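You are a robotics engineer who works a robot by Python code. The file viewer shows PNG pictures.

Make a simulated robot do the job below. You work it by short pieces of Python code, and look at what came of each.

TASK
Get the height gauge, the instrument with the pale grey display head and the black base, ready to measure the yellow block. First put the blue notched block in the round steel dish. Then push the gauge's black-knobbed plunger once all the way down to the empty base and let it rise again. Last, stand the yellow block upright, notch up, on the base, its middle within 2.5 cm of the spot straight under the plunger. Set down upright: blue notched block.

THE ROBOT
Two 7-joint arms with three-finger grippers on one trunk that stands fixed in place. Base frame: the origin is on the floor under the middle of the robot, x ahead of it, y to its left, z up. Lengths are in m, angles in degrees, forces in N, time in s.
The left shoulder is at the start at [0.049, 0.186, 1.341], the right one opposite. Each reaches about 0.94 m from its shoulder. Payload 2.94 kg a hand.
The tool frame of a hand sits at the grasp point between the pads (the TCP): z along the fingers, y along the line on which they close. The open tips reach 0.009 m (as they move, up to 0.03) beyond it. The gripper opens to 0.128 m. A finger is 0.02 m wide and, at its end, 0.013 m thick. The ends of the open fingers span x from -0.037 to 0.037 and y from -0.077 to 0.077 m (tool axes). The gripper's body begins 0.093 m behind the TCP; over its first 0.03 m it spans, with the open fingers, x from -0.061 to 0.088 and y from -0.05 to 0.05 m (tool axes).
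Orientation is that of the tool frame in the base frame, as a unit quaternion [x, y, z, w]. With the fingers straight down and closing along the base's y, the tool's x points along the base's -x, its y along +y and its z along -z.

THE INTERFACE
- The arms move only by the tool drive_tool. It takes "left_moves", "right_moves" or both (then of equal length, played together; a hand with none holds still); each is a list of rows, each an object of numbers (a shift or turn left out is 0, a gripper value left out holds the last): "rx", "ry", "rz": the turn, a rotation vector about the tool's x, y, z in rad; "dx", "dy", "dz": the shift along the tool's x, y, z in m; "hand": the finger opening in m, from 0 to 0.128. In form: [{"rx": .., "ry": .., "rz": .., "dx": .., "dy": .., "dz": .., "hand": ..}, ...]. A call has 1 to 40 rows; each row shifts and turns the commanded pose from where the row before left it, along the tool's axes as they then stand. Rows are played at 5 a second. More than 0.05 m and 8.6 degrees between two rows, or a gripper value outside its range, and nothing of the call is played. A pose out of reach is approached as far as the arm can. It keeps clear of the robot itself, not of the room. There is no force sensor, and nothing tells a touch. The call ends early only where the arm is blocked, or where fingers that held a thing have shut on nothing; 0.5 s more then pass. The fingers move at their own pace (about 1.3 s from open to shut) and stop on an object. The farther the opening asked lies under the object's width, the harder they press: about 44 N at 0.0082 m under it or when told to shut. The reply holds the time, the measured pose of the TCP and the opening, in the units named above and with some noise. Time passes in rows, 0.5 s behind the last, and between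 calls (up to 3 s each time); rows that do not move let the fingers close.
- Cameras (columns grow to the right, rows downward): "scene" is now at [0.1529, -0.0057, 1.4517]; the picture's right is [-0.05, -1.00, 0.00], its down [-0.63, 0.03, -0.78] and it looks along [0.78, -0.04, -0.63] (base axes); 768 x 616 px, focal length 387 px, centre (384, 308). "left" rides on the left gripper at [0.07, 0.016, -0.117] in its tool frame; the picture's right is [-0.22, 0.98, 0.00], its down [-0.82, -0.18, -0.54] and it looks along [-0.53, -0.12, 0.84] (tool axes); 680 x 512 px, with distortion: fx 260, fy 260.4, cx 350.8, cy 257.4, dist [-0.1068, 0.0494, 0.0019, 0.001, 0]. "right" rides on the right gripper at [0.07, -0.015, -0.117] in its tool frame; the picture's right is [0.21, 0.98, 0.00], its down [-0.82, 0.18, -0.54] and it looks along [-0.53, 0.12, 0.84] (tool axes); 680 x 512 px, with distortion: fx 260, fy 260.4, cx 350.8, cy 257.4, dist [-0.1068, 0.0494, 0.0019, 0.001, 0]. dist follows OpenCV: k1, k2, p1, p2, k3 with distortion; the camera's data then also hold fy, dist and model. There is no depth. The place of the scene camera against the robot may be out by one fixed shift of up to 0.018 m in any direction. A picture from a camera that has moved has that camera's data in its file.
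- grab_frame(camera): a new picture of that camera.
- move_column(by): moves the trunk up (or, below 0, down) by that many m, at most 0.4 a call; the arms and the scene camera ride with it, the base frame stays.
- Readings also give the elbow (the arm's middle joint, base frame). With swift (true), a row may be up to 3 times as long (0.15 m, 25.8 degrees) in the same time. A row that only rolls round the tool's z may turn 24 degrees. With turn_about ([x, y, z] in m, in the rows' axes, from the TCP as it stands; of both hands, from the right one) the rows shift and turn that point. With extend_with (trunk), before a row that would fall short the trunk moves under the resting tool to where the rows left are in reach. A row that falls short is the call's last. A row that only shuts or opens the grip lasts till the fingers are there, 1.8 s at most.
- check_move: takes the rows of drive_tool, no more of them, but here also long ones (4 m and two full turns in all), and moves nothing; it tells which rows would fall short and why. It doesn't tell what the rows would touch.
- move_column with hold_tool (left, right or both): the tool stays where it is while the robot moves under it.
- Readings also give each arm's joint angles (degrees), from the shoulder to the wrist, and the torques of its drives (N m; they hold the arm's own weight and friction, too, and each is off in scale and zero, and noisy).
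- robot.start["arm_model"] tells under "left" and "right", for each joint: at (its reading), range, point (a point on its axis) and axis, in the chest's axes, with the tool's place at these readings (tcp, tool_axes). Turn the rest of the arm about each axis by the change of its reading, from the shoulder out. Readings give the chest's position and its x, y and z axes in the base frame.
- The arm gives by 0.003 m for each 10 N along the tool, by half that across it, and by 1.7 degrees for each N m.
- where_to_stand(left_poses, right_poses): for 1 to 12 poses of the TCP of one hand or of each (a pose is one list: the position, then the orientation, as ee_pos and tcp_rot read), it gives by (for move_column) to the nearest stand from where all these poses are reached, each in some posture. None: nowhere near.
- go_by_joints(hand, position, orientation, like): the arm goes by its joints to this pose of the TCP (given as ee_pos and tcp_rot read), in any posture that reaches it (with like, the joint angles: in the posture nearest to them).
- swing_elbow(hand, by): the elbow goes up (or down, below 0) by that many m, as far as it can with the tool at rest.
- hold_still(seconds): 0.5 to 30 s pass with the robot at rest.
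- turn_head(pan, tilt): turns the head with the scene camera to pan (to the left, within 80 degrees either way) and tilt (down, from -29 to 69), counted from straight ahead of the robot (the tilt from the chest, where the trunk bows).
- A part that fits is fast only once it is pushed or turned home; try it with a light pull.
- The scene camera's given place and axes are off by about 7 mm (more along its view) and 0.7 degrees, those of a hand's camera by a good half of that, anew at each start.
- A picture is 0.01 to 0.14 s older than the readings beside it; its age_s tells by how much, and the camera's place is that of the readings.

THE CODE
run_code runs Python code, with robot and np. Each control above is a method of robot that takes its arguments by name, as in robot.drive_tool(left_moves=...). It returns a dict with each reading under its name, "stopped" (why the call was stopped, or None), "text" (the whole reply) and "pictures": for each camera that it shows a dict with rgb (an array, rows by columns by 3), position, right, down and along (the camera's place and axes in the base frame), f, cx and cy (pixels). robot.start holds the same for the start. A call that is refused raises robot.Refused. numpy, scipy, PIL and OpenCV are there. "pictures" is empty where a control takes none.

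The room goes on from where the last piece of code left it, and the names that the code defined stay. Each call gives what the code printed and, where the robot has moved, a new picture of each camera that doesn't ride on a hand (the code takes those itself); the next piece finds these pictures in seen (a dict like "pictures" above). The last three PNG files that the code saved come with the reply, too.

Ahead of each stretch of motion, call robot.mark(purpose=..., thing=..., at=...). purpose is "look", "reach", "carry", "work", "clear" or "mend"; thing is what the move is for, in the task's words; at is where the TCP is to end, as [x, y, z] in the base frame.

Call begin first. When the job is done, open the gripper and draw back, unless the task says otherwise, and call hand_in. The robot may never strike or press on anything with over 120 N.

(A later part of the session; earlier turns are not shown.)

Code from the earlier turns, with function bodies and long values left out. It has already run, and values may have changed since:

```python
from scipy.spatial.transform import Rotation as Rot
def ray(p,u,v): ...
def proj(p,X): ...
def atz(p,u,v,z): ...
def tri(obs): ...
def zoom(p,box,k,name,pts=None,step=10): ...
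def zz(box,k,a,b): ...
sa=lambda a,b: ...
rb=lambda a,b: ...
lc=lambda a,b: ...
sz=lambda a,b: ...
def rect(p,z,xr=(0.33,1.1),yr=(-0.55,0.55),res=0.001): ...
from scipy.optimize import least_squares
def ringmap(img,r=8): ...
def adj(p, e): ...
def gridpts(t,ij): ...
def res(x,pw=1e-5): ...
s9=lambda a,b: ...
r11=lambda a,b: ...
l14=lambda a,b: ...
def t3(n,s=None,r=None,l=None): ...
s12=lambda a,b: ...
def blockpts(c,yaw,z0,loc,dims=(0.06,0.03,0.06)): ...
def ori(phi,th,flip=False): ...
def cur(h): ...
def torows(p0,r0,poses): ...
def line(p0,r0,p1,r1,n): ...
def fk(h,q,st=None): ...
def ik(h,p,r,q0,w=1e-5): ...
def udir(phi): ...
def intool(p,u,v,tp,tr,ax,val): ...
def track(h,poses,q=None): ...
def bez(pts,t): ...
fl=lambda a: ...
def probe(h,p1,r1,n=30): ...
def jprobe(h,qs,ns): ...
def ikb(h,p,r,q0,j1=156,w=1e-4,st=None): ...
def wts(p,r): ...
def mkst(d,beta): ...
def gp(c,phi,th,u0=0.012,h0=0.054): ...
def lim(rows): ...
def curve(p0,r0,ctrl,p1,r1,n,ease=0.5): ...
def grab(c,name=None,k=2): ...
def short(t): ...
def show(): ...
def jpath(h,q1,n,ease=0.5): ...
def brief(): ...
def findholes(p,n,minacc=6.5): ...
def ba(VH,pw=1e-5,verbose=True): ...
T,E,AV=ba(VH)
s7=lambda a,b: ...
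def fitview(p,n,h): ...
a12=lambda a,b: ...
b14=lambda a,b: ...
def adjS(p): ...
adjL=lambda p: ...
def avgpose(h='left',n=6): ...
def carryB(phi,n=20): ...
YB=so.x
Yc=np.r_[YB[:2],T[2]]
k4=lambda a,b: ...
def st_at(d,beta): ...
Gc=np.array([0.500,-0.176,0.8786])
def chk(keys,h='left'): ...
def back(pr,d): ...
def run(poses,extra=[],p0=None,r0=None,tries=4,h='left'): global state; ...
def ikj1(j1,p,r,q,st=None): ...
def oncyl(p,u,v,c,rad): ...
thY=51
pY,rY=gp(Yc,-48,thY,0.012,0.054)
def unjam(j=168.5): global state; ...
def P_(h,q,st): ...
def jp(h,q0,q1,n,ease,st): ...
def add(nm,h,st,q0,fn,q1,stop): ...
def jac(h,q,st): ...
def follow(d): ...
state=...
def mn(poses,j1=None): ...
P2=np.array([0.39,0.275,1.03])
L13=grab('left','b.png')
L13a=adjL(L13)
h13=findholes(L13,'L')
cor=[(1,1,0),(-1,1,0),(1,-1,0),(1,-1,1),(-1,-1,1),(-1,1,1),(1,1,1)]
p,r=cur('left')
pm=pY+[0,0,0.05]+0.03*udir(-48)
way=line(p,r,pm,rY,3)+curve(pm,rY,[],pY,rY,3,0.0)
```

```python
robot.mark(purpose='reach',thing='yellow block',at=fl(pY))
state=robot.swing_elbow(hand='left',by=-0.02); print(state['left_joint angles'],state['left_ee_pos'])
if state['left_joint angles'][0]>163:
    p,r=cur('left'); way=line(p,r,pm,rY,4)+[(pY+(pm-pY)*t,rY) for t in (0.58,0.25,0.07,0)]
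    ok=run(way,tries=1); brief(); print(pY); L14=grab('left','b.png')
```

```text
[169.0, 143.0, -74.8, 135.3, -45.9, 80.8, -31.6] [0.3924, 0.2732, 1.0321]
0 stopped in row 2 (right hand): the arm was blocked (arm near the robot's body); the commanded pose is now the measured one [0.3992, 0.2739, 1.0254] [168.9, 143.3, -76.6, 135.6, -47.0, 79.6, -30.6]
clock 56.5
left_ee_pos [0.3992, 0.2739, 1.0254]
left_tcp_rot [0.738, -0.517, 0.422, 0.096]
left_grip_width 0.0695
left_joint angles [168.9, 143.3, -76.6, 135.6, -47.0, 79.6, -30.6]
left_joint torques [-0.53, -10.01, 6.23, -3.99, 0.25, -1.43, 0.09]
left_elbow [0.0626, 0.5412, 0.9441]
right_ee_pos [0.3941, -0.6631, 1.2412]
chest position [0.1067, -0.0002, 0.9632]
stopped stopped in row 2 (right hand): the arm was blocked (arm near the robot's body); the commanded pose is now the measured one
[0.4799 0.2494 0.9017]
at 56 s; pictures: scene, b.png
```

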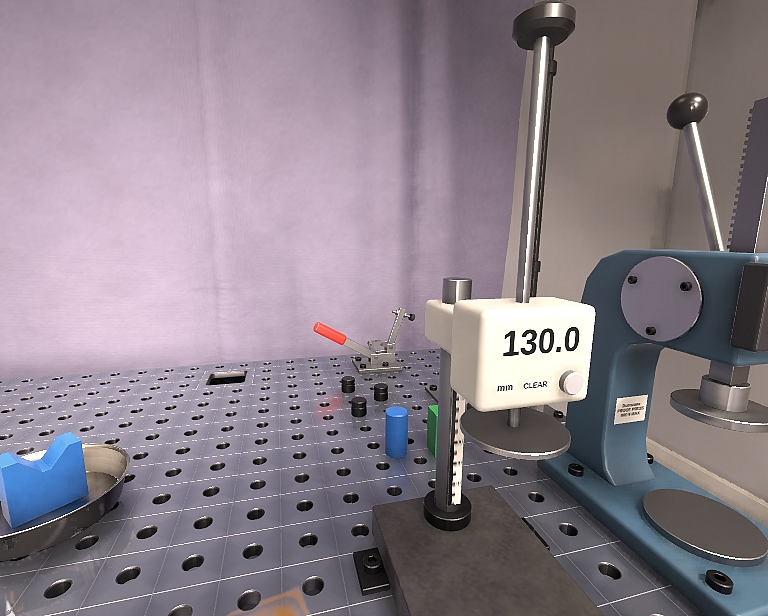

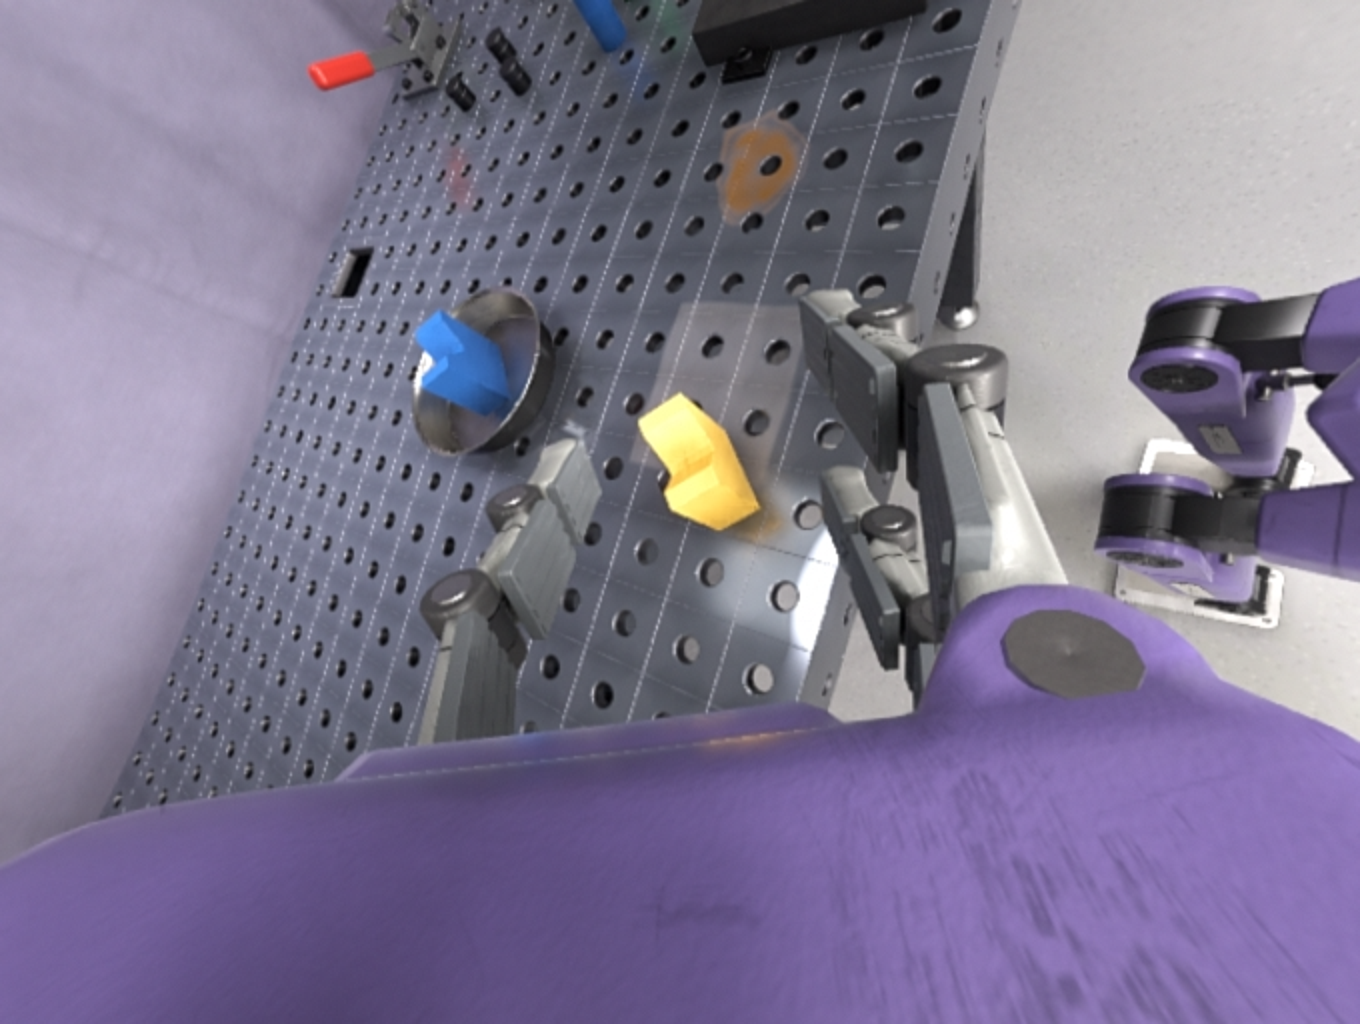

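```python
print(state['text'])
q=np.array(state['right_joint angles']); a,b,J,Je,pts=jac('right',q,None); n=np.linalg.svd(J)[2][-1]; n*=np.sign(n[0]); print(n,(Je@n)/n[0]*np.radians(8),pts[[3,5]],b.apply([0,0,1]))
```

```text
clock: 56.5
left_ee_pos: [0.3992, 0.2739, 1.0254]
left_tcp_rot: [0.738, -0.517, 0.422, 0.096]
left_grip_width: 0.0695
left_joint angles: [168.9, 143.3, -76.6, 135.6, -47.0, 79.6, -30.6]
left_joint torques: [-0.53, -10.01, 6.23, -3.99, 0.25, -1.43, 0.09]
left_elbow: [0.0626, 0.5412, 0.9441]
right_ee_pos: [0.3941, -0.6631, 1.2412]
right_tcp_rot: [0.463, 0.74, 0.243, 0.423]
right_grip_width: 0.128
right_joint angles: [160.5, 119.8, -35.4, 69.3, -98.2, 114.4, -133.2]
right_joint torques: [-0.63, -11.68, 2.58, 3.16, 0.51, -1.54, 0.04]
right_elbow: [0.1577, -0.5451, 1.0486]
left joints allow a turn about the tool's z of: [140.0, -10.0]
trunk travel left (down, up): [-0.167, 0.38]
chest position: [0.1067, -0.0002, 0.9632]
chest axes: [[0.7482, 0.0, -0.6634], [0.0, 1.0, 0.0001], [0.6634, -0.0001, 0.7482]]
head pan, tilt: [-15.0, 10.0]
stopped in row 2 (right hand): the arm was blocked (arm near the robot's body); the commanded pose is now the measured one
[ 0.7801 -0.1718 -0.4249  0.0435 -0.3553  0.2285 -0.0316] [ 0.0119 -0.0003 -0.0013] [[ 0.159  -0.5442  1.0484]
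 [ 0.1907 -0.6558  1.3654]] [ 0.8528 -0.0314 -0.5213]
at 56 s; pictures: none, as the robot has not moved
```

```python
p,r=cur('left'); way=line(p,r,pm,rY,4)+[(pY+(pm-pY)*t,rY) for t in (0.58,0.25,0.07,0)]
ok=run(way,tries=1); brief(); print(pY,state['right_joint angles']); L14=grab('left','b.png')
```

```text
0 stopped in row 2 (right hand): the arm was blocked (arm near the robot's body); the commanded pose is now the measured one [0.4055, 0.2743, 1.0189] [167.3, 143.5, -77.5, 135.9, -47.6, 77.7, -30.3]
clock 57.3
left_ee_pos [0.4055, 0.2743, 1.0189]
left_tcp_rot [0.745, -0.507, 0.42, 0.103]
left_grip_width 0.0695
left_joint angles [167.3, 143.5, -77.5, 135.9, -47.6, 77.7, -30.3]
left_joint torques [-0.43, -9.01, 6.55, -4.06, 0.26, -1.45, 0.03]
left_elbow [0.0586, 0.5378, 0.9475]
right_ee_pos [0.3943, -0.663, 1.2412]
chest position [0.1068, -0.0001, 0.9632]
stopped stopped in row 2 (right hand): the arm was blocked (arm near the robot's body); the commanded pose is now the measured one
[0.4799 0.2494 0.9017] [160.5, 119.8, -35.4, 69.3, -98.2, 114.4, -133.2]
at 57 s; pictures: scene, b.png
```

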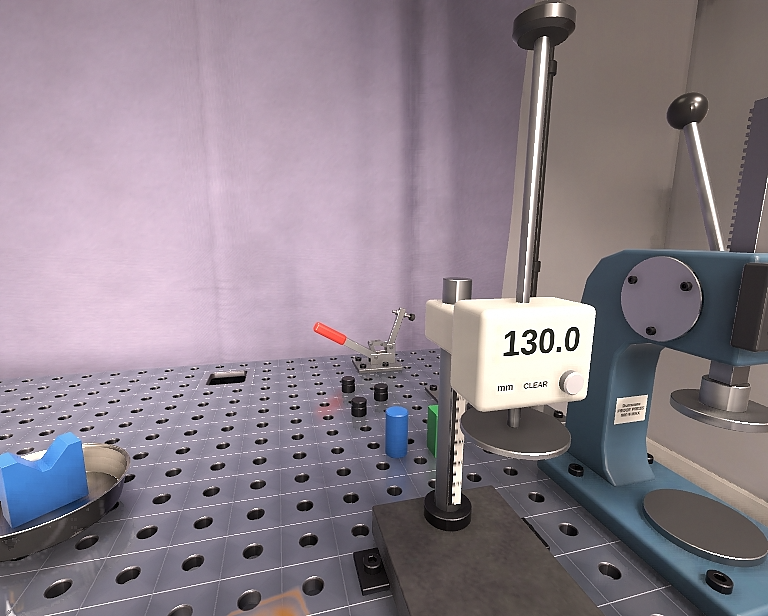

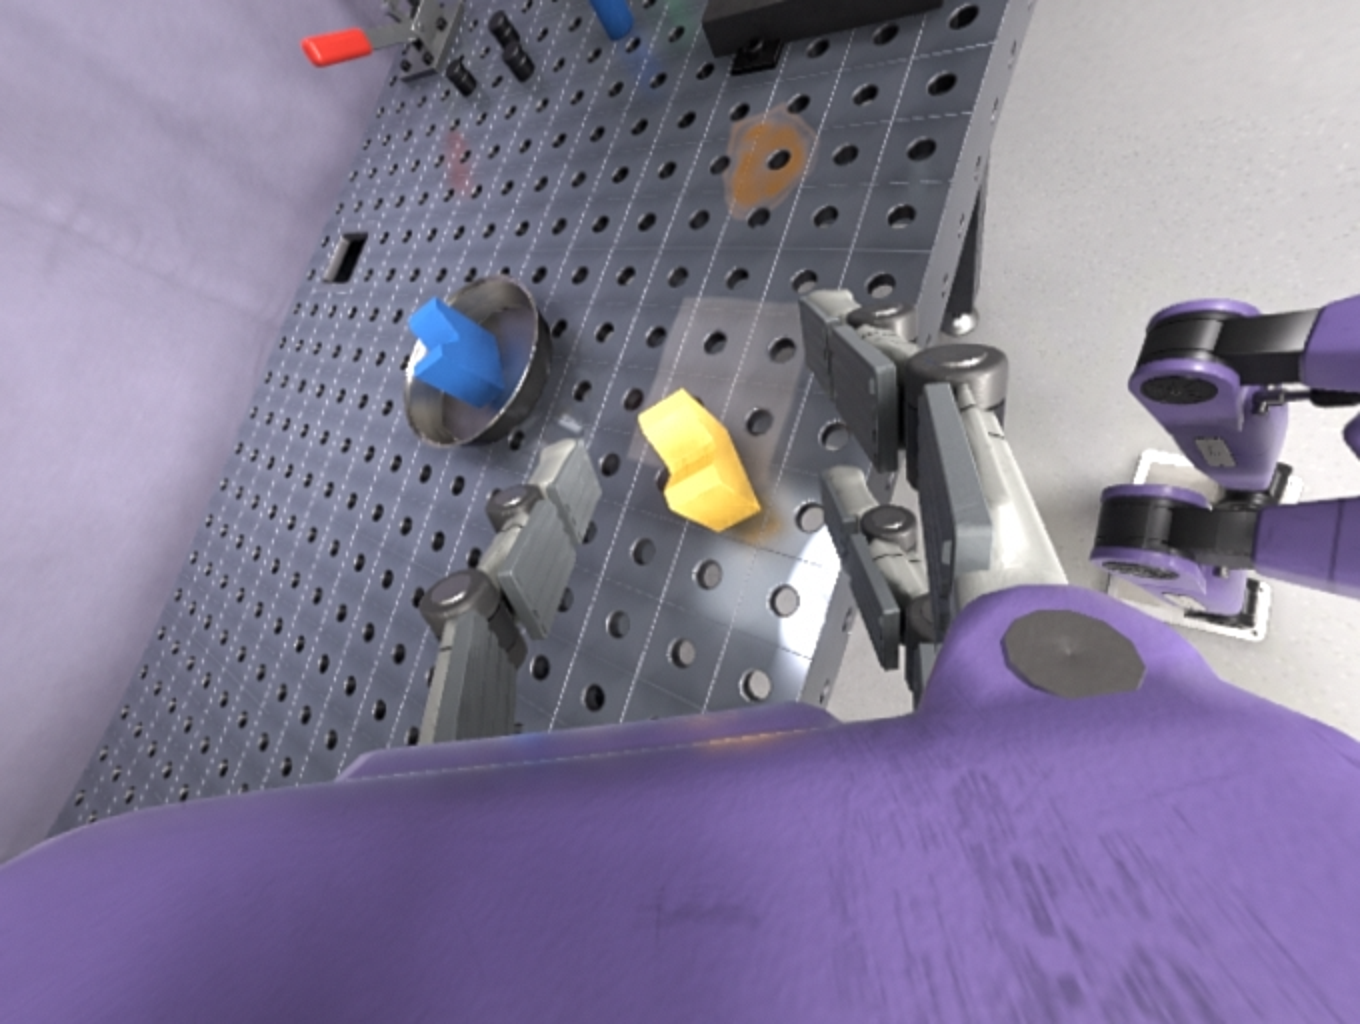

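```python
q=np.array(state['right_joint angles']); posesR=jpath('right',q+[3,0,3,0,0,-24,0],4,0.0); print(posesR[-1][0],lim(torows(*cur('right'),posesR)))
robot.mark(purpose='mend',thing='yellow block',at=fl(posesR[-1][0]))
ok=run(posesR,tries=1,h='right'); print(state['right_joint angles'],state['left_joint angles'],state['chest position'])
if ok:
    robot.mark(purpose='reach',thing='yellow block',at=fl(pY))
    p,r=cur('left'); way=line(p,r,pm,rY,3)+[(pY+(pm-pY)*t,rY) for t in (0.55,0.22,0.05,0)]
    ok=run(way,tries=1); brief(); print(pY,state['right_joint angles']); L14=grab('left','b.png')
```

```text
[ 0.3952 -0.6888  1.3533] (np.float64(0.0303), np.float64(7.35))
[160.4, 120.3, -30.4, 69.3, -97.3, 90.0, -132.9] [167.2, 143.5, -77.7, 135.9, -47.6, 77.6, -30.5] [0.1064, -0.0003, 0.9637]
0 stopped in row 2 (right hand): the arm was blocked (arm near the robot's body); the commanded pose is now the measured one [0.4126, 0.2739, 1.0114] [166.7, 143.5, -79.1, 136.2, -48.7, 76.4, -29.0]
clock 59.3
left_ee_pos [0.4126, 0.2739, 1.0114]
left_tcp_rot [0.756, -0.493, 0.416, 0.11]
left_grip_width 0.0695
left_joint angles [166.7, 143.5, -79.1, 136.2, -48.7, 76.4, -29.0]
left_joint torques [-0.3, -9.13, 6.52, -4.23, 0.27, -1.43, 0.06]
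left_elbow [0.0593, 0.5368, 0.9459]
right_ee_pos [0.3935, -0.688, 1.3546]
chest position [0.1071, -0.0002, 0.9627]
stopped stopped in row 2 (right hand): the arm was blocked (arm near the robot's body); the commanded pose is now the measured one
[0.4799 0.2494 0.9017] [160.4, 120.2, -30.2, 69.3, -97.4, 90.1, -132.9]
at 59 s; pictures: scene, b.png
```

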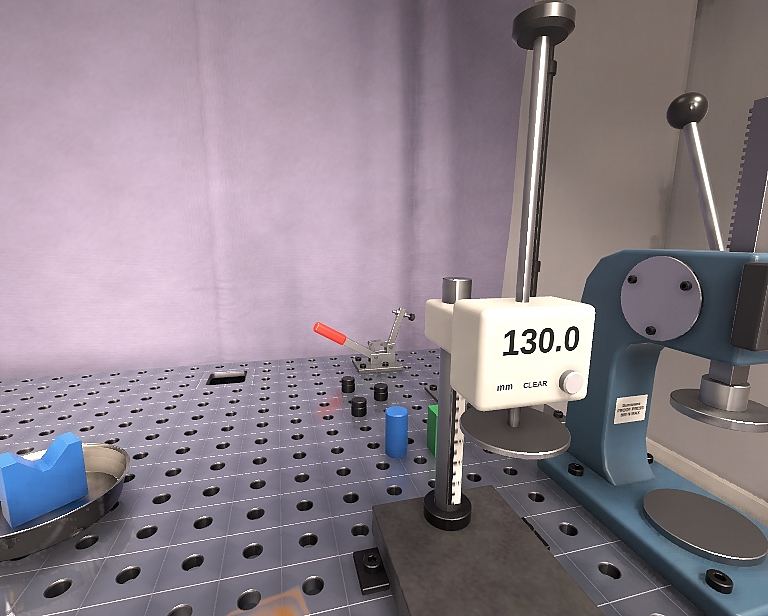

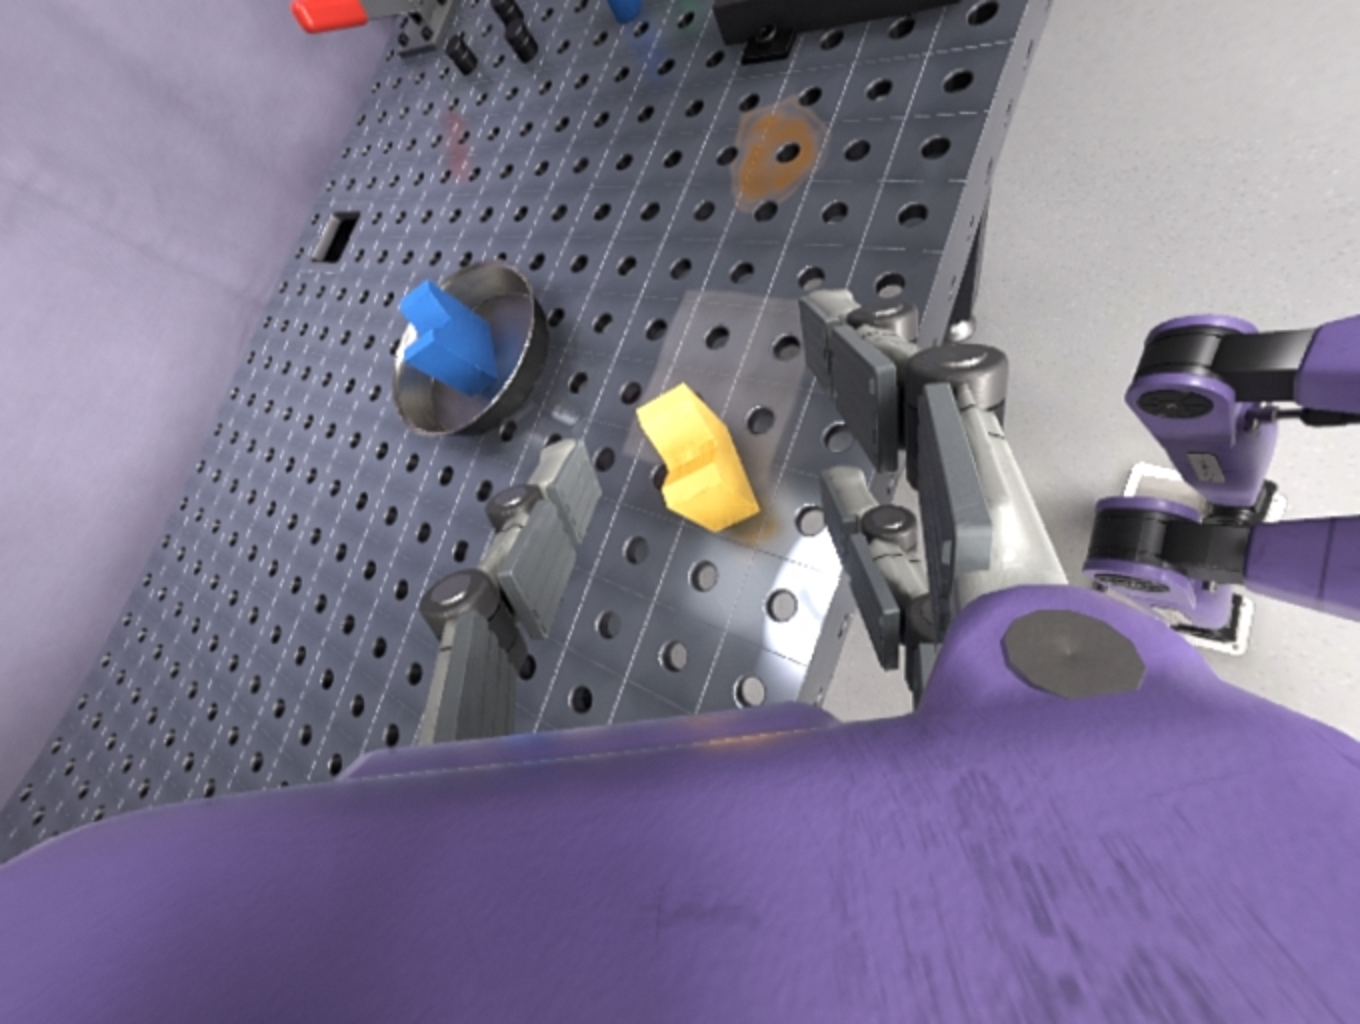

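```python
def run2(poses,extra=[],dq=(0,0,1.2,0,0,-4.5,0),nR=None):
    global state
    n=len(poses); nR=nR or n; q=np.array(state['right_joint angles'])
    rowsR=torows(*cur('right'),jpath('right',q+nR*np.array(dq),nR,0.0))+[{'dx':0.}]*(n-nR+len(extra))
    state=robot.drive_tool(left_moves=torows(*cur('left'),poses)+extra,right_moves=rowsR)
    print('right',state['right_joint angles']); return not state['stopped']
p,r=cur('left'); way=line(p,r,pm,rY,3)+[(pY+(pm-pY)*t,rY) for t in (0.5,0.15,0)]
print(lim(torows(p,r,way)))
ok=run2(way); brief(); print(pY); L14=grab('left','b.png')
```

```text
(np.float64(0.0292), np.float64(6.08))
right [160.1, 119.2, -21.1, 68.6, -98.9, 64.5, -133.3]
clock 61.0
left_ee_pos [0.48, 0.2487, 0.9004]
left_tcp_rot [0.823, -0.369, 0.394, 0.176]
left_grip_width 0.0695
left_joint angles [164.4, 141.2, -104.3, 140.7, -65.9, 57.0, -16.0]
left_joint torques [2.5, -7.3, 9.13, -1.48, 0.48, -1.23, 0.09]
left_elbow [0.0752, 0.5401, 0.9489]
right_ee_pos [0.3151, -0.7092, 1.4854]
chest position [0.1072, 0.0001, 0.9631]
stopped None
[0.4799 0.2494 0.9017]
at 61 s; pictures: scene, b.png
```

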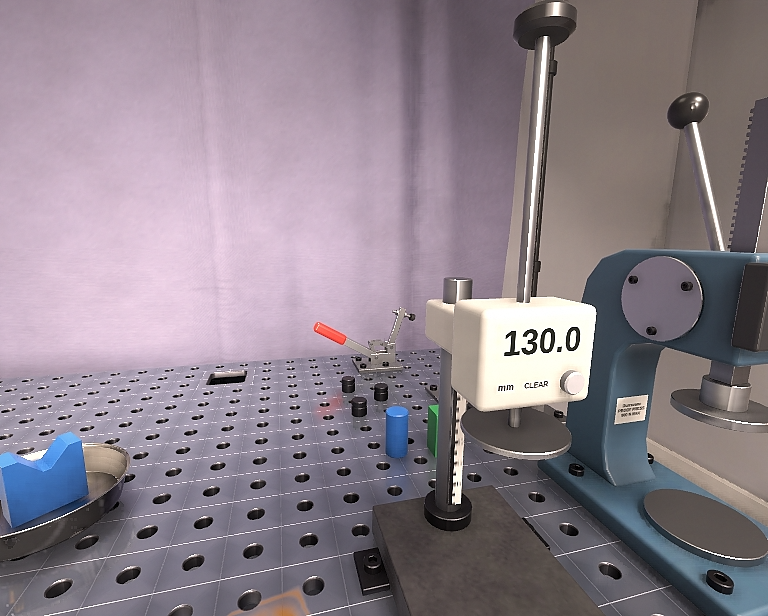

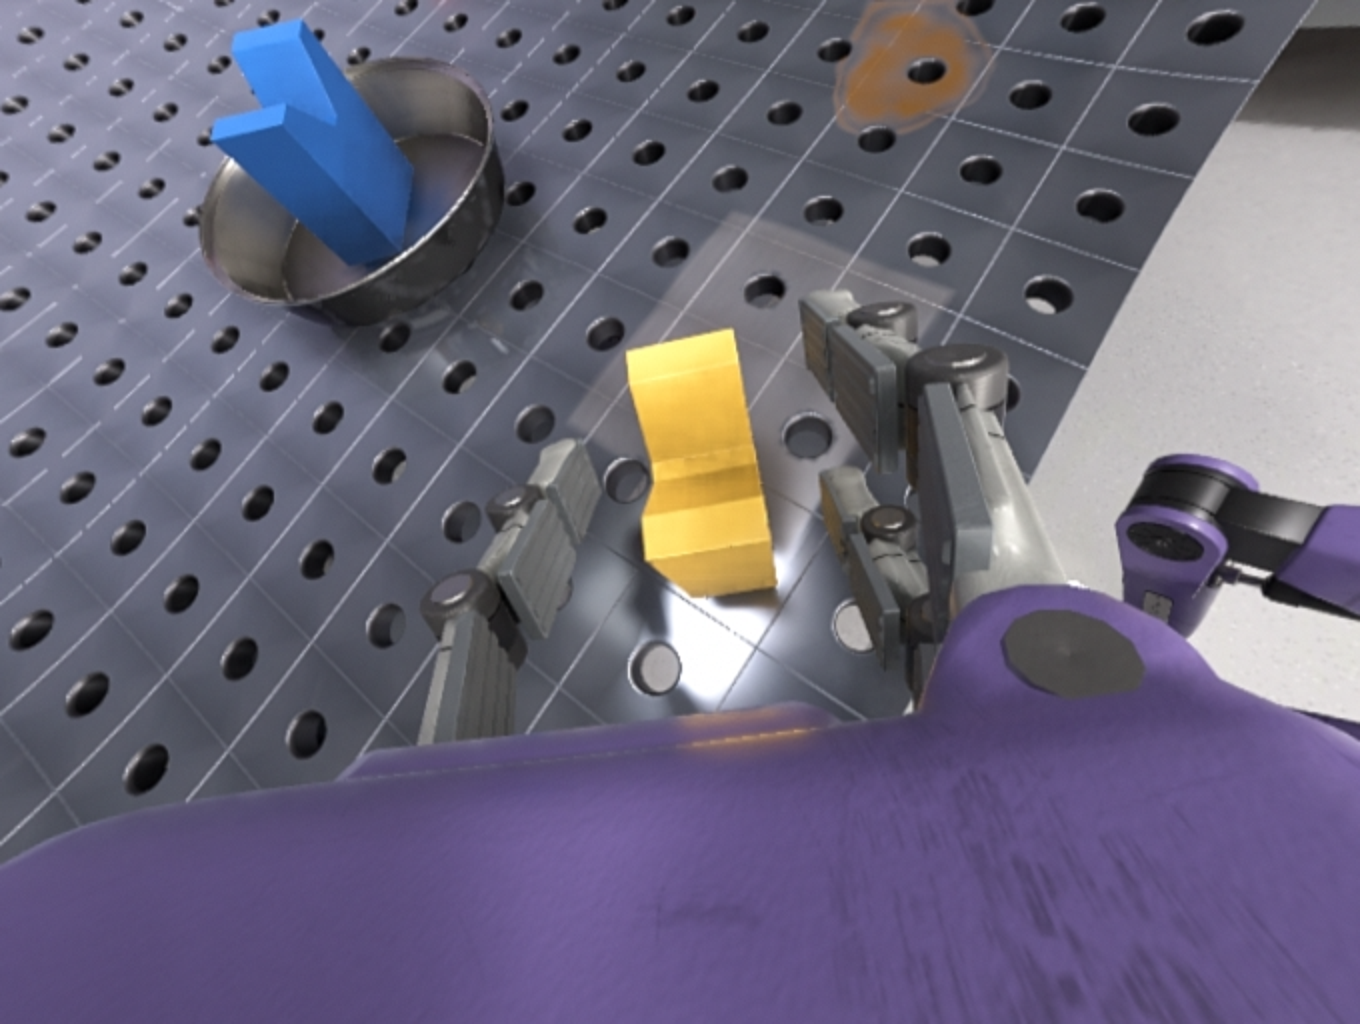

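```python
state=robot.drive_tool(left_moves=[{'hand':0.018}]); brief(); print(state['right_joint angles'])
L15=grab('left','b.png'); pgY,rgY=cur('left')
zoom(L15,(295,150,405,310),7,'a.png')
phiG=-95; rG=ori(phiG,thY,True)
offY=rY.inv().apply(pgY-Yc); print(offY)
Gt=Gc+0.010*udir(phiG); pG=Gt+rG.apply(offY); ppG=pG+0.085*udir(phiG)+[0,0,0.035]; print(pG,ppG)
def trace(poses,j1=161):
    q=np.array(state['left_joint angles']); out=[]
    for ps in poses: q,e=ikj1(j1,ps[0],ps[1],q); out.append(np.round(q[1:4]).astype(int).tolist())
    return out
for c in ([[0.50,0.24,1.05],[0.53,0.08,1.10]],[[0.49,0.24,1.10],[0.51,0.05,1.18]],[[0.48,0.23,1.12],[0.50,0.0,1.28]]):
    way=curve(pgY,rY,c,ppG,rG,16,0.3); print(c,max(w[0][2] for w in way)); print(mn(way,161)[0]); print(trace(way))
```

```text
clock 62.1
left_ee_pos [0.4799, 0.2485, 0.9008]
left_tcp_rot [0.823, -0.368, 0.395, 0.175]
left_grip_width 0.03
left_joint angles [164.4, 141.2, -104.2, 140.7, -65.9, 57.0, -15.9]
left_joint torques [2.44, -7.28, 8.57, -1.65, 0.4, -1.19, 0.0]
left_elbow [0.0752, 0.5401, 0.9489]
right_ee_pos [0.315, -0.7095, 1.4853]
chest position [0.1071, -0.0001, 0.9631]
stopped None
[160.3, 119.3, -21.5, 68.7, -98.7, 64.2, -133.3]
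[ 0.0341  0.0006 -0.0422]
[ 0.5012 -0.1547  0.9317] [ 0.5086 -0.07    0.9667]
[[0.5, 0.24, 1.05], [0.53, 0.08, 1.1]] 1.0435300503336769
[1.7, 1.8, 1.7, 1.5, 1.3, 0.9, 0.5, 0.1, -0.4, -0.8, -1.2, -1.5, -1.7, -1.9, -1.9, -1.9]
[[139, -99, 139], [136, -96, 136], [132, -93, 133], [128, -90, 131], [123, -88, 128], [118, -86, 126], [114, -85, 125], [109, -85, 124], [104, -86, 123], [100, -87, 123], [96, -89, 122], [92, -91, 122], [88, -93, 122], [85, -96, 121], [81, -98, 121], [79, -100, 120]]
[[0.49, 0.24, 1.1], [0.51, 0.05, 1.18]] 1.0927835991534935
[1.9, 2.0, 1.9, 1.8, 1.6, 1.4, 1.0, 0.5, -0.2, -1.0, -1.7, -2.2, -2.5, -2.7, -2.7, -2.7]
[[139, -98, 139], [136, -94, 136], [132, -90, 133], [128, -87, 130], [123, -83, 127], [118, -80, 124], [112, -78, 121], [107, -77, 120], [102, -78, 119], [97, -79, 119], [93, -82, 119], [90, -85, 120], [87, -89, 120], [84, -93, 121], [81, -96, 120], [79, -100, 120]]
[[0.48, 0.23, 1.12], [0.5, 0.0, 1.28]] 1.1419544358866587
[2.0, 2.2, 2.1, 2.0, 1.8, 1.7, 1.6, 1.2, 0.4, -0.9, -2.3, -3.0, -3.4, -3.5, -3.5, -3.3]
[[138, -97, 139], [135, -93, 136], [131, -88, 133], [127, -84, 129], [121, -79, 126], [115, -76, 122], [109, -73, 119], [102, -71, 116], [96, -70, 114], [91, -72, 114], [87, -76, 115], [85, -80, 117], [83, -85, 118], [82, -91, 119], [80, -95, 120], [79, -100, 120]]
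at 62 s; pictures: scene, b.png, a.png
```

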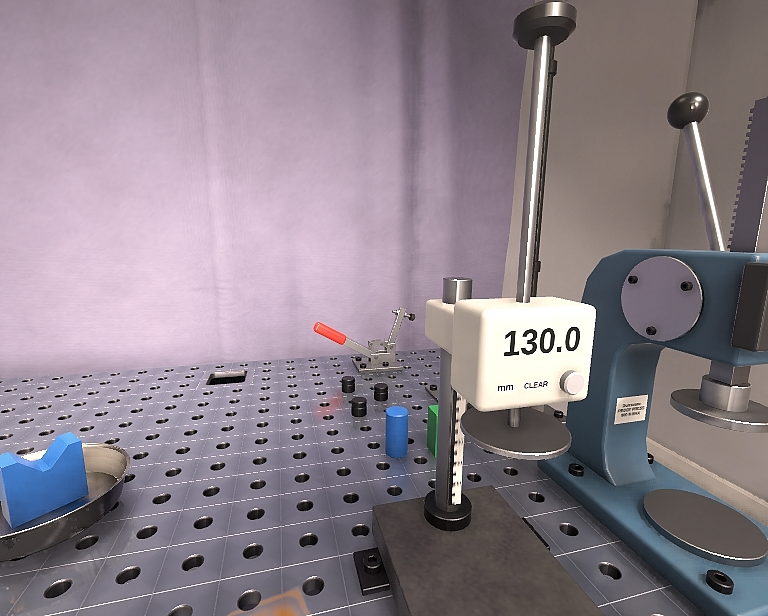

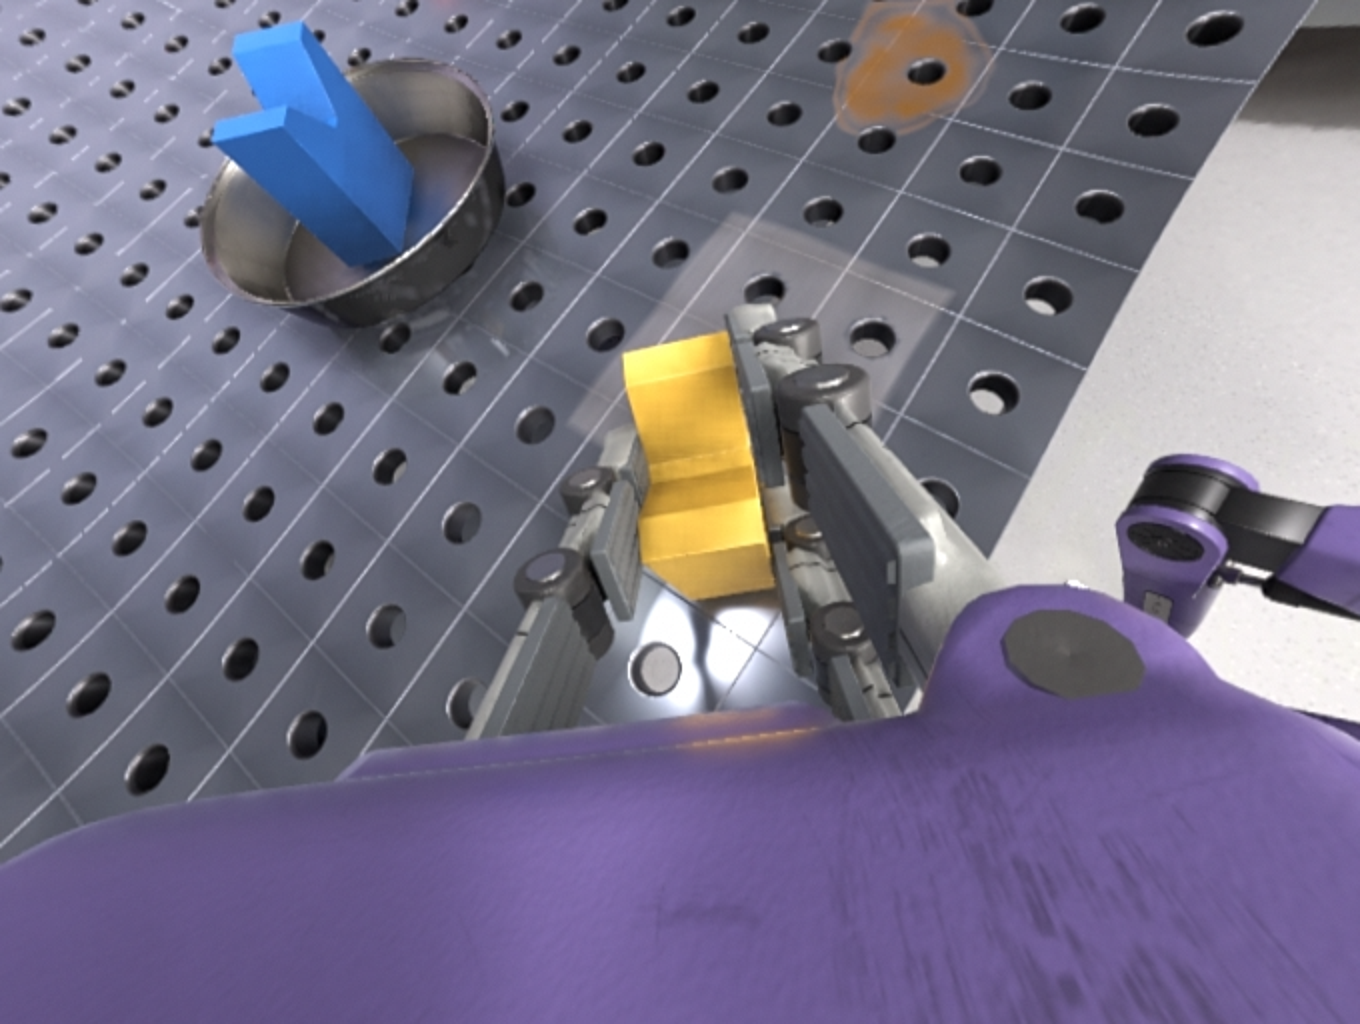

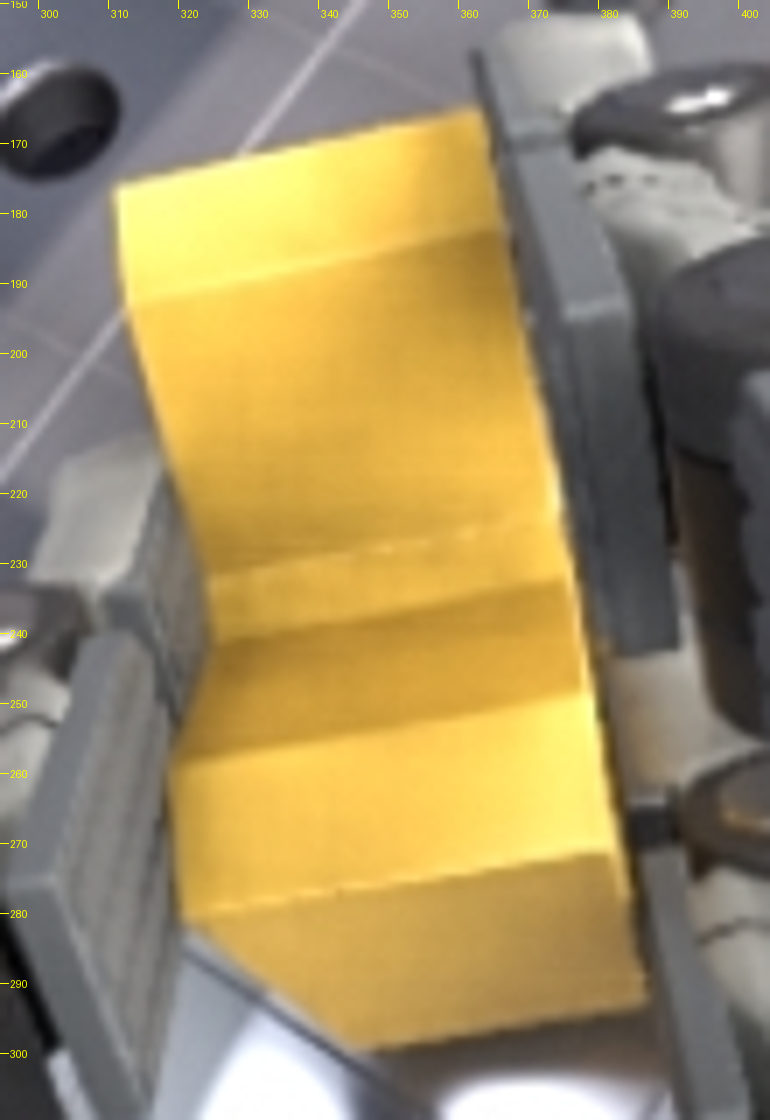

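```python
from scipy.interpolate import CubicSpline
o15=[((-1,-1,1),(112,185)),((-1,1,1),(481,103)),((1,-1,1),(181,920)),((1,1,1),(617,848)),((1,-1,0),(362,1053)),((1,1,0),(651,1003))]
L15a=adjL(L15)
so=least_squares(lambda x:np.concatenate([proj(L15a,blockpts(x[:2],x[3],x[2],l,(0.060,0.030,x[4])))[0]-zz((295,150),7,*q) for l,q in o15]),[*Yc,YB[2],0.06]); print(so.x,np.degrees(so.x[3]),np.round(so.fun,1))
offY=rY.inv().apply(pgY-np.r_[so.x[:2],Yc[2]])
Gt=Gc+0.009*udir(phiG); pG=Gt+rG.apply(offY); ppG=pG+0.075*udir(phiG)+[0,0,0.03]; print(pG,ppG)
J2=[140,136.5,131,124.5,117.5,110.5,103.5,97,91.5,87.5]
J3=[-99,-95.5,-92.5,-90,-87.7,-85.3,-82.8,-80.3,-78.2,-78]
J4=[139.5,137.5,135,132,129,126.5,124,122,120.5,120]
PH=[-48,-49,-52,-55,-58,-62,-66,-70,-74,-78]
arc=[]
for a_,b_,c_,ph in zip(J2,J3,J4,PH):
    r_=ori(ph,thY,True); arc.append((fk('left',[161,a_,b_,c_,0,0,0])[2][5]+0.238*r_.apply([0,0,1]),r_))
down=curve(*arc[-1],[arc[-1][0]+0.6*(arc[-1][0]-arc[-2][0])+[0,0,-0.015]],ppG,rG,8,0.15)
way=arc+down
for w,m_,t in zip(way,mn(way,161)[0],trace(way)): print(w[0],m_,t)
print(lim(torows(pgY,rgY,way)),short(robot.check_move(left_moves=torows(pgY,rgY,way+line(ppG,rG,pG,rG,5)))['text']))
```

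```text
[0.4877 0.2404 0.8462 2.3044 0.0638] 132.0322940985782 [-0.   0.3  0.2  0.1 -0.  -0.2  0.4 -0.8 -0.9  0.4  0.   0.6]
[ 0.5014 -0.1558  0.9317] [ 0.5079 -0.0811  0.9617]
[0.4813 0.252  0.9171] 0.9 [140, -99, 139]
[0.4882 0.2451 0.9404] 1.3 [136, -95, 137]
[0.4974 0.2259 0.9652] 1.6 [131, -92, 135]
[0.5102 0.2015 0.9899] 1.3 [124, -90, 132]
[0.5226 0.1707 1.0135] 1.1 [117, -88, 129]
[0.5274 0.1325 1.0352] 1.3 [110, -85, 126]
[0.5281 0.0916 1.0556] 1.3 [103, -83, 124]
[0.5225 0.0505 1.0728] 1.3 [97, -80, 122]
[0.5122 0.014  1.0851] 1.0 [91, -78, 120]
[ 0.5022 -0.0153  1.0853] -0.2 [87, -78, 120]
[ 0.5003 -0.0252  1.0731] -1.4 [87, -80, 121]
[ 0.5002 -0.0342  1.0583] -1.8 [86, -83, 121]
[ 0.5008 -0.043   1.0422] -2.1 [85, -85, 122]
[ 0.5019 -0.0515  1.0254] -2.3 [83, -89, 122]
[ 0.5033 -0.0597  1.0084] -2.4 [82, -92, 122]
[ 0.5048 -0.0675  0.9919] -2.5 [80, -95, 122]
[ 0.5064 -0.0747  0.9761] -2.5 [79, -98, 121]
[ 0.5079 -0.0811  0.9617] -2.4 [77, -100, 120]
(np.float64(0.0457), np.float64(4.0)) every row is in reach
at 62 s; pictures: scene
```

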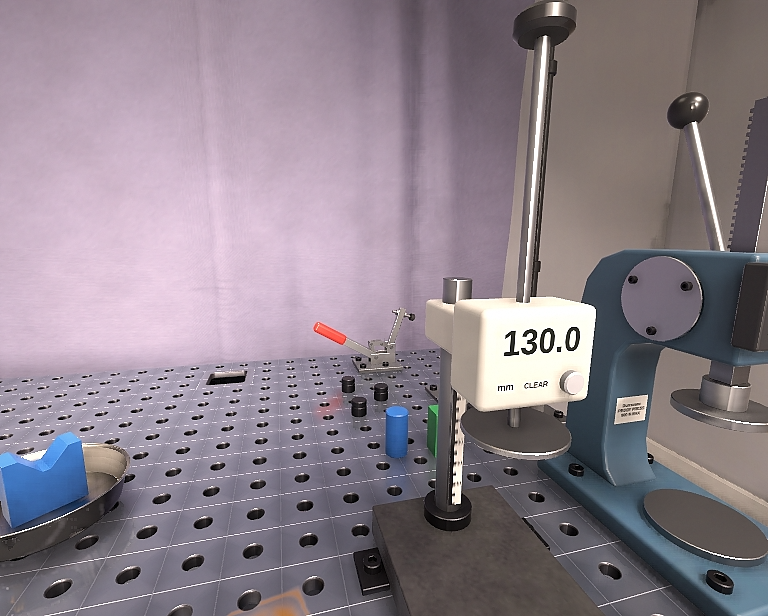

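```python
ppG=pG+0.082*udir(phiG)+[0,0,0.028]
down=curve(*arc[-1],[arc[-1][0]+0.6*(arc[-1][0]-arc[-2][0])+[0,0,-0.015]],ppG,rG,9,0.15)
robot.mark(purpose='carry',thing='yellow block',at=fl(pG))
ok=run(arc+down,tries=1); brief(); print(ppG,state['right_joint angles']); L16=grab('left','b.png')
```

```text
clock 66.4
left_ee_pos [0.5104, -0.0752, 0.96]
left_tcp_rot [-0.611, 0.663, -0.291, -0.32]
left_grip_width 0.03
left_joint angles [161.5, 77.5, -102.1, 120.3, -33.8, 39.0, -40.7]
left_joint torques [18.32, 0.9, 10.4, -4.44, 0.61, -1.09, 0.03]
left_elbow [0.3884, 0.4157, 1.1327]
right_ee_pos [0.3154, -0.7091, 1.4854]
chest position [0.1063, -0.0001, 0.964]
stopped None
[ 0.5085 -0.0741  0.9597] [160.7, 119.9, -22.9, 69.1, -97.9, 63.6, -133.1]
at 66 s; pictures: scene, b.png
```

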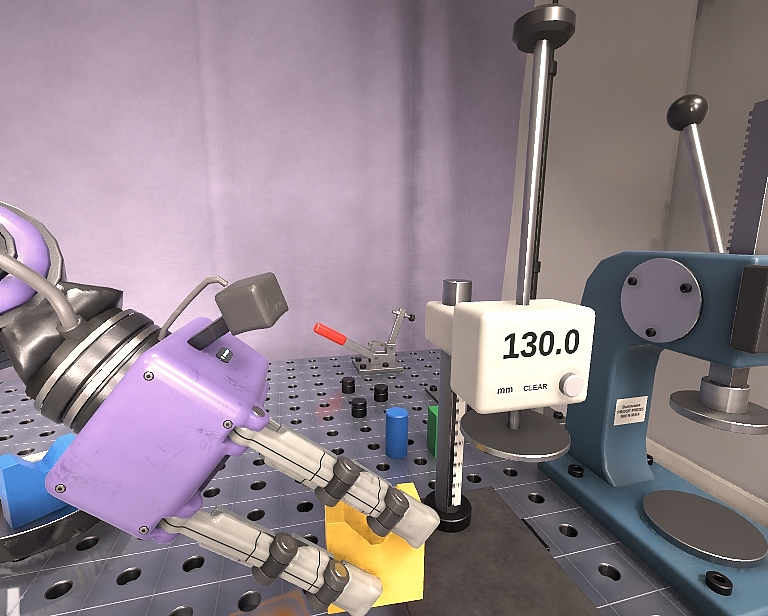

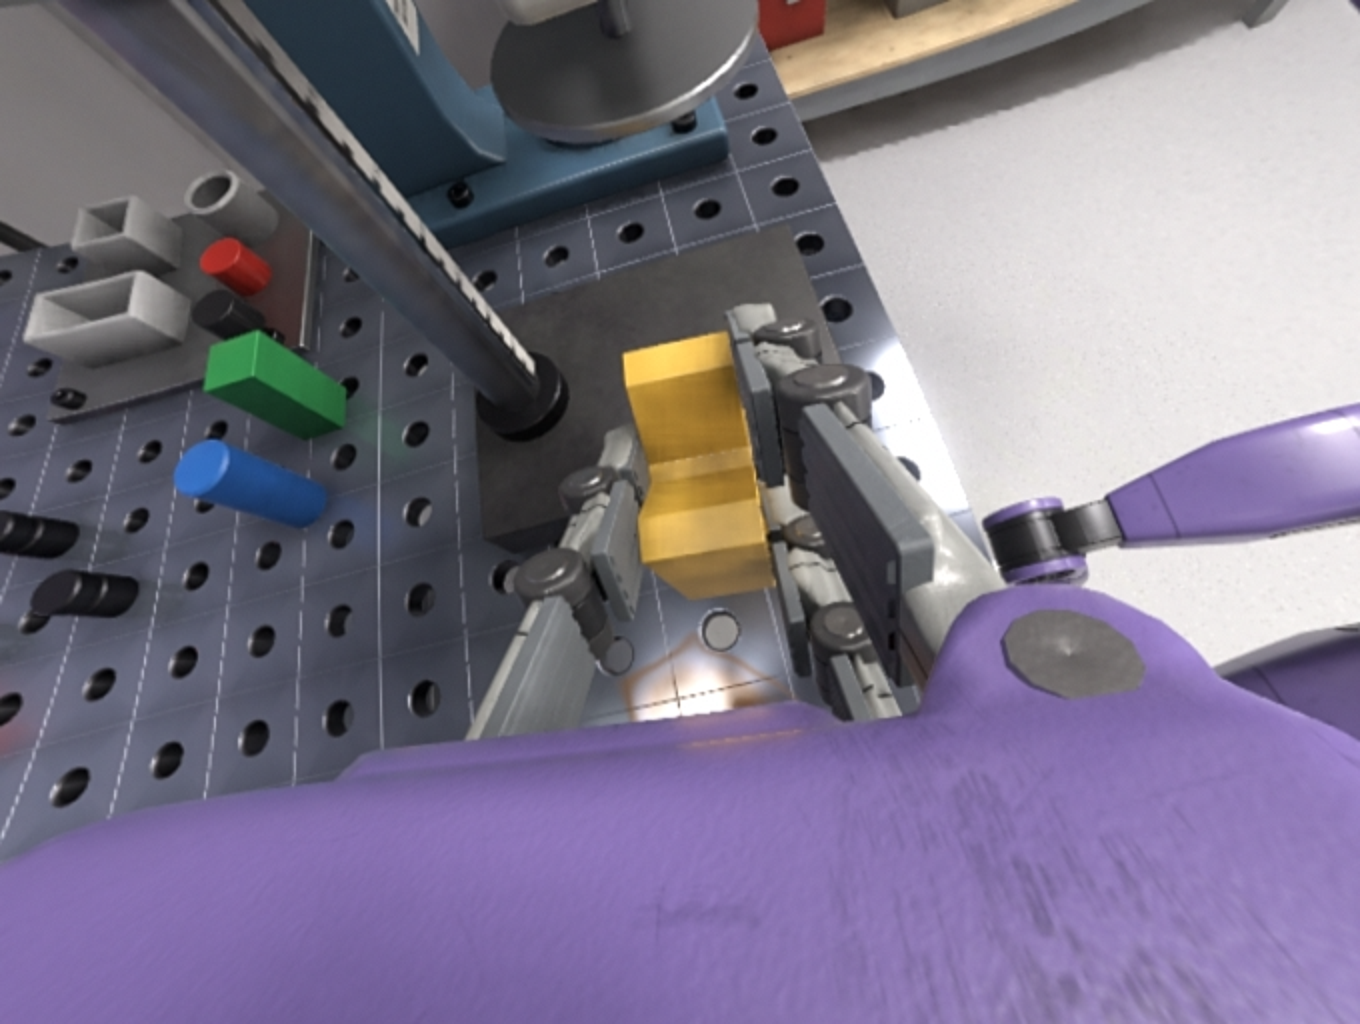

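```python
S16=grab('scene'); Sa=adjS(S16); p,r=cur('left')
def atx(c,u,v,x): o,d=ray(c,u,v); return o+d*(x-o[0])/d[0]
print('cam',Sa['position'],'shift',pG-p)
for x in (0.48,0.50,0.515): print(x,atx(Sa,288,308,x),atx(Sa,274,273,x))
print('head side',atx(Sa,451,340,0.518),atx(Sa,479,340,0.483))
L16a=adjL(L16); print('rod foot',atz(L16a,617/2-.5,30/2-.5,1.0125), 'tilt',np.degrees((r*rG.inv()).as_rotvec()),np.degrees((rgY*rY.inv()).as_rotvec()))
cam=np.array([0.07,0.016,-0.117]); ri=np.array([-0.22,0.98,0]); upv=np.array([0.82,0.18,0.54])
zoom(S16,(200,250,320,350),8,'a.png',pts=proj(Sa,[p+r.apply(cam+a_*ri+b_*upv) for a_,b_ in((0,0),(.016,.016),(-.016,.016),(.016,-.016),(-.016,-.016))]))
print([p+r.apply(cam+a_*ri+0.016*upv)+(pG-p) for a_ in(.016,-.016)])
way=curve(p,r,[pG+0.05*udir(phiG)+[0,0,0.008]],pG+[0,0,0.005],rG,6,0.5)+[(pG+[0,0,0.002],rG),(pG+[0,0,-0.0005],rG)]
print(mn(way),short(robot.check_move(left_moves=torows(p,r,way))['text']))
```

```text
cam [ 0.2977 -0.0335  1.1323] shift [-0.009  -0.0806 -0.0283]
0.48 [ 0.48   -0.0374  1.0994] [ 0.48   -0.0318  1.1157]
0.5 [ 0.5    -0.0378  1.0958] [ 0.5    -0.0316  1.1139]
0.515 [ 0.515  -0.0381  1.0931] [ 0.515  -0.0315  1.1125]
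head side [ 0.518  -0.1389  1.0677] [ 0.483  -0.139   1.0769]
rod foot [ 0.5001 -0.1734  1.0125] tilt [-0.2302  0.3173  0.1838] [-0.0533 -0.2537 -0.11  ]
[array([ 0.4705, -0.1184,  1.0618]), array([ 0.5014, -0.1254,  1.0671])]
([-0.1, 0.0, 0.2, 0.4, 0.5, 0.4, -0.2, -0.2], array([ 162.,   64., -104.,  119.,  -39.,   28.,  -33.]), 0.0318) every row is in reach
at 66 s; pictures: scene, a.png
```

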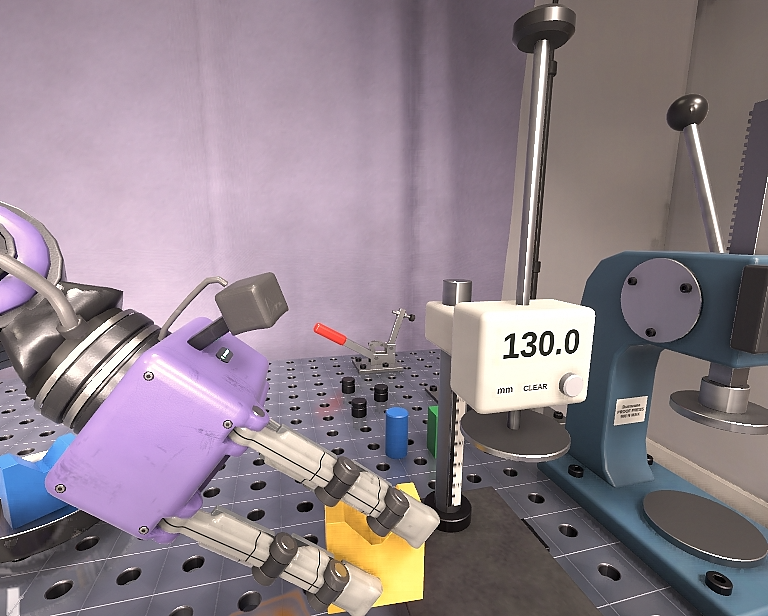

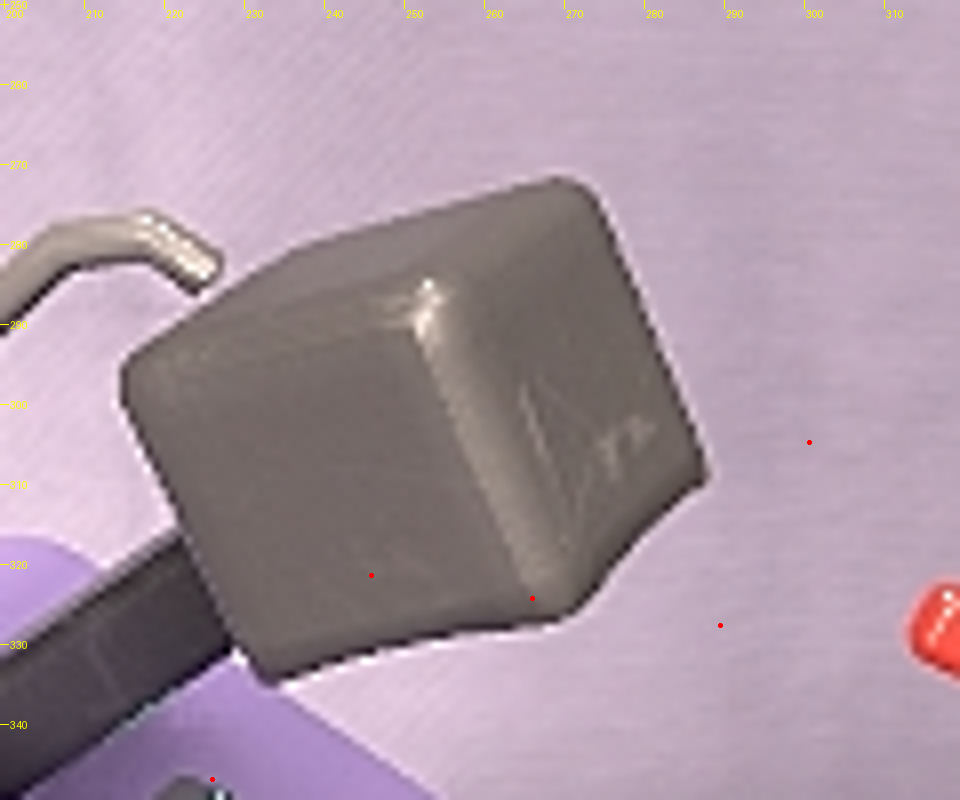

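```python
Gc=np.array([0.500,-0.1757,0.8782]); Gt=Gc+0.005*udir(phiG); pG=Gt+rG.apply(offY)
rGc=Rot.from_euler('z',phiG+48,degrees=True)*rgY
way=curve(p,r,[pG+0.05*udir(phiG)+[0,0,0.009]],pG+[0,0,0.006],rGc,6,0.5)+[(pG+[0,0,0.002],rGc),(pG+[0,0,-0.0005],rGc)]
robot.mark(purpose='carry',thing='yellow block',at=fl(pG))
ok=run(way,tries=1); brief(); print(pG,state['right_joint angles']); L17=grab('left','b.png')
```

```text
clock 68.3
left_ee_pos [0.5005, -0.158, 0.9311]
left_tcp_rot [-0.61, 0.665, -0.293, -0.317]
left_grip_width 0.03
left_joint angles [161.4, 64.2, -103.6, 119.0, -39.9, 27.7, -31.9]
left_joint torques [18.23, 1.99, 8.52, -3.95, 0.31, -0.34, 0.01]
left_elbow [0.4315, 0.3479, 1.1488]
right_ee_pos [0.3124, -0.7085, 1.4855]
chest position [0.106, -0.0002, 0.9636]
stopped None
[ 0.501  -0.1595  0.9313] [160.6, 119.8, -22.5, 69.0, -98.1, 63.7, -133.1]
at 68 s; pictures: scene, b.png
```

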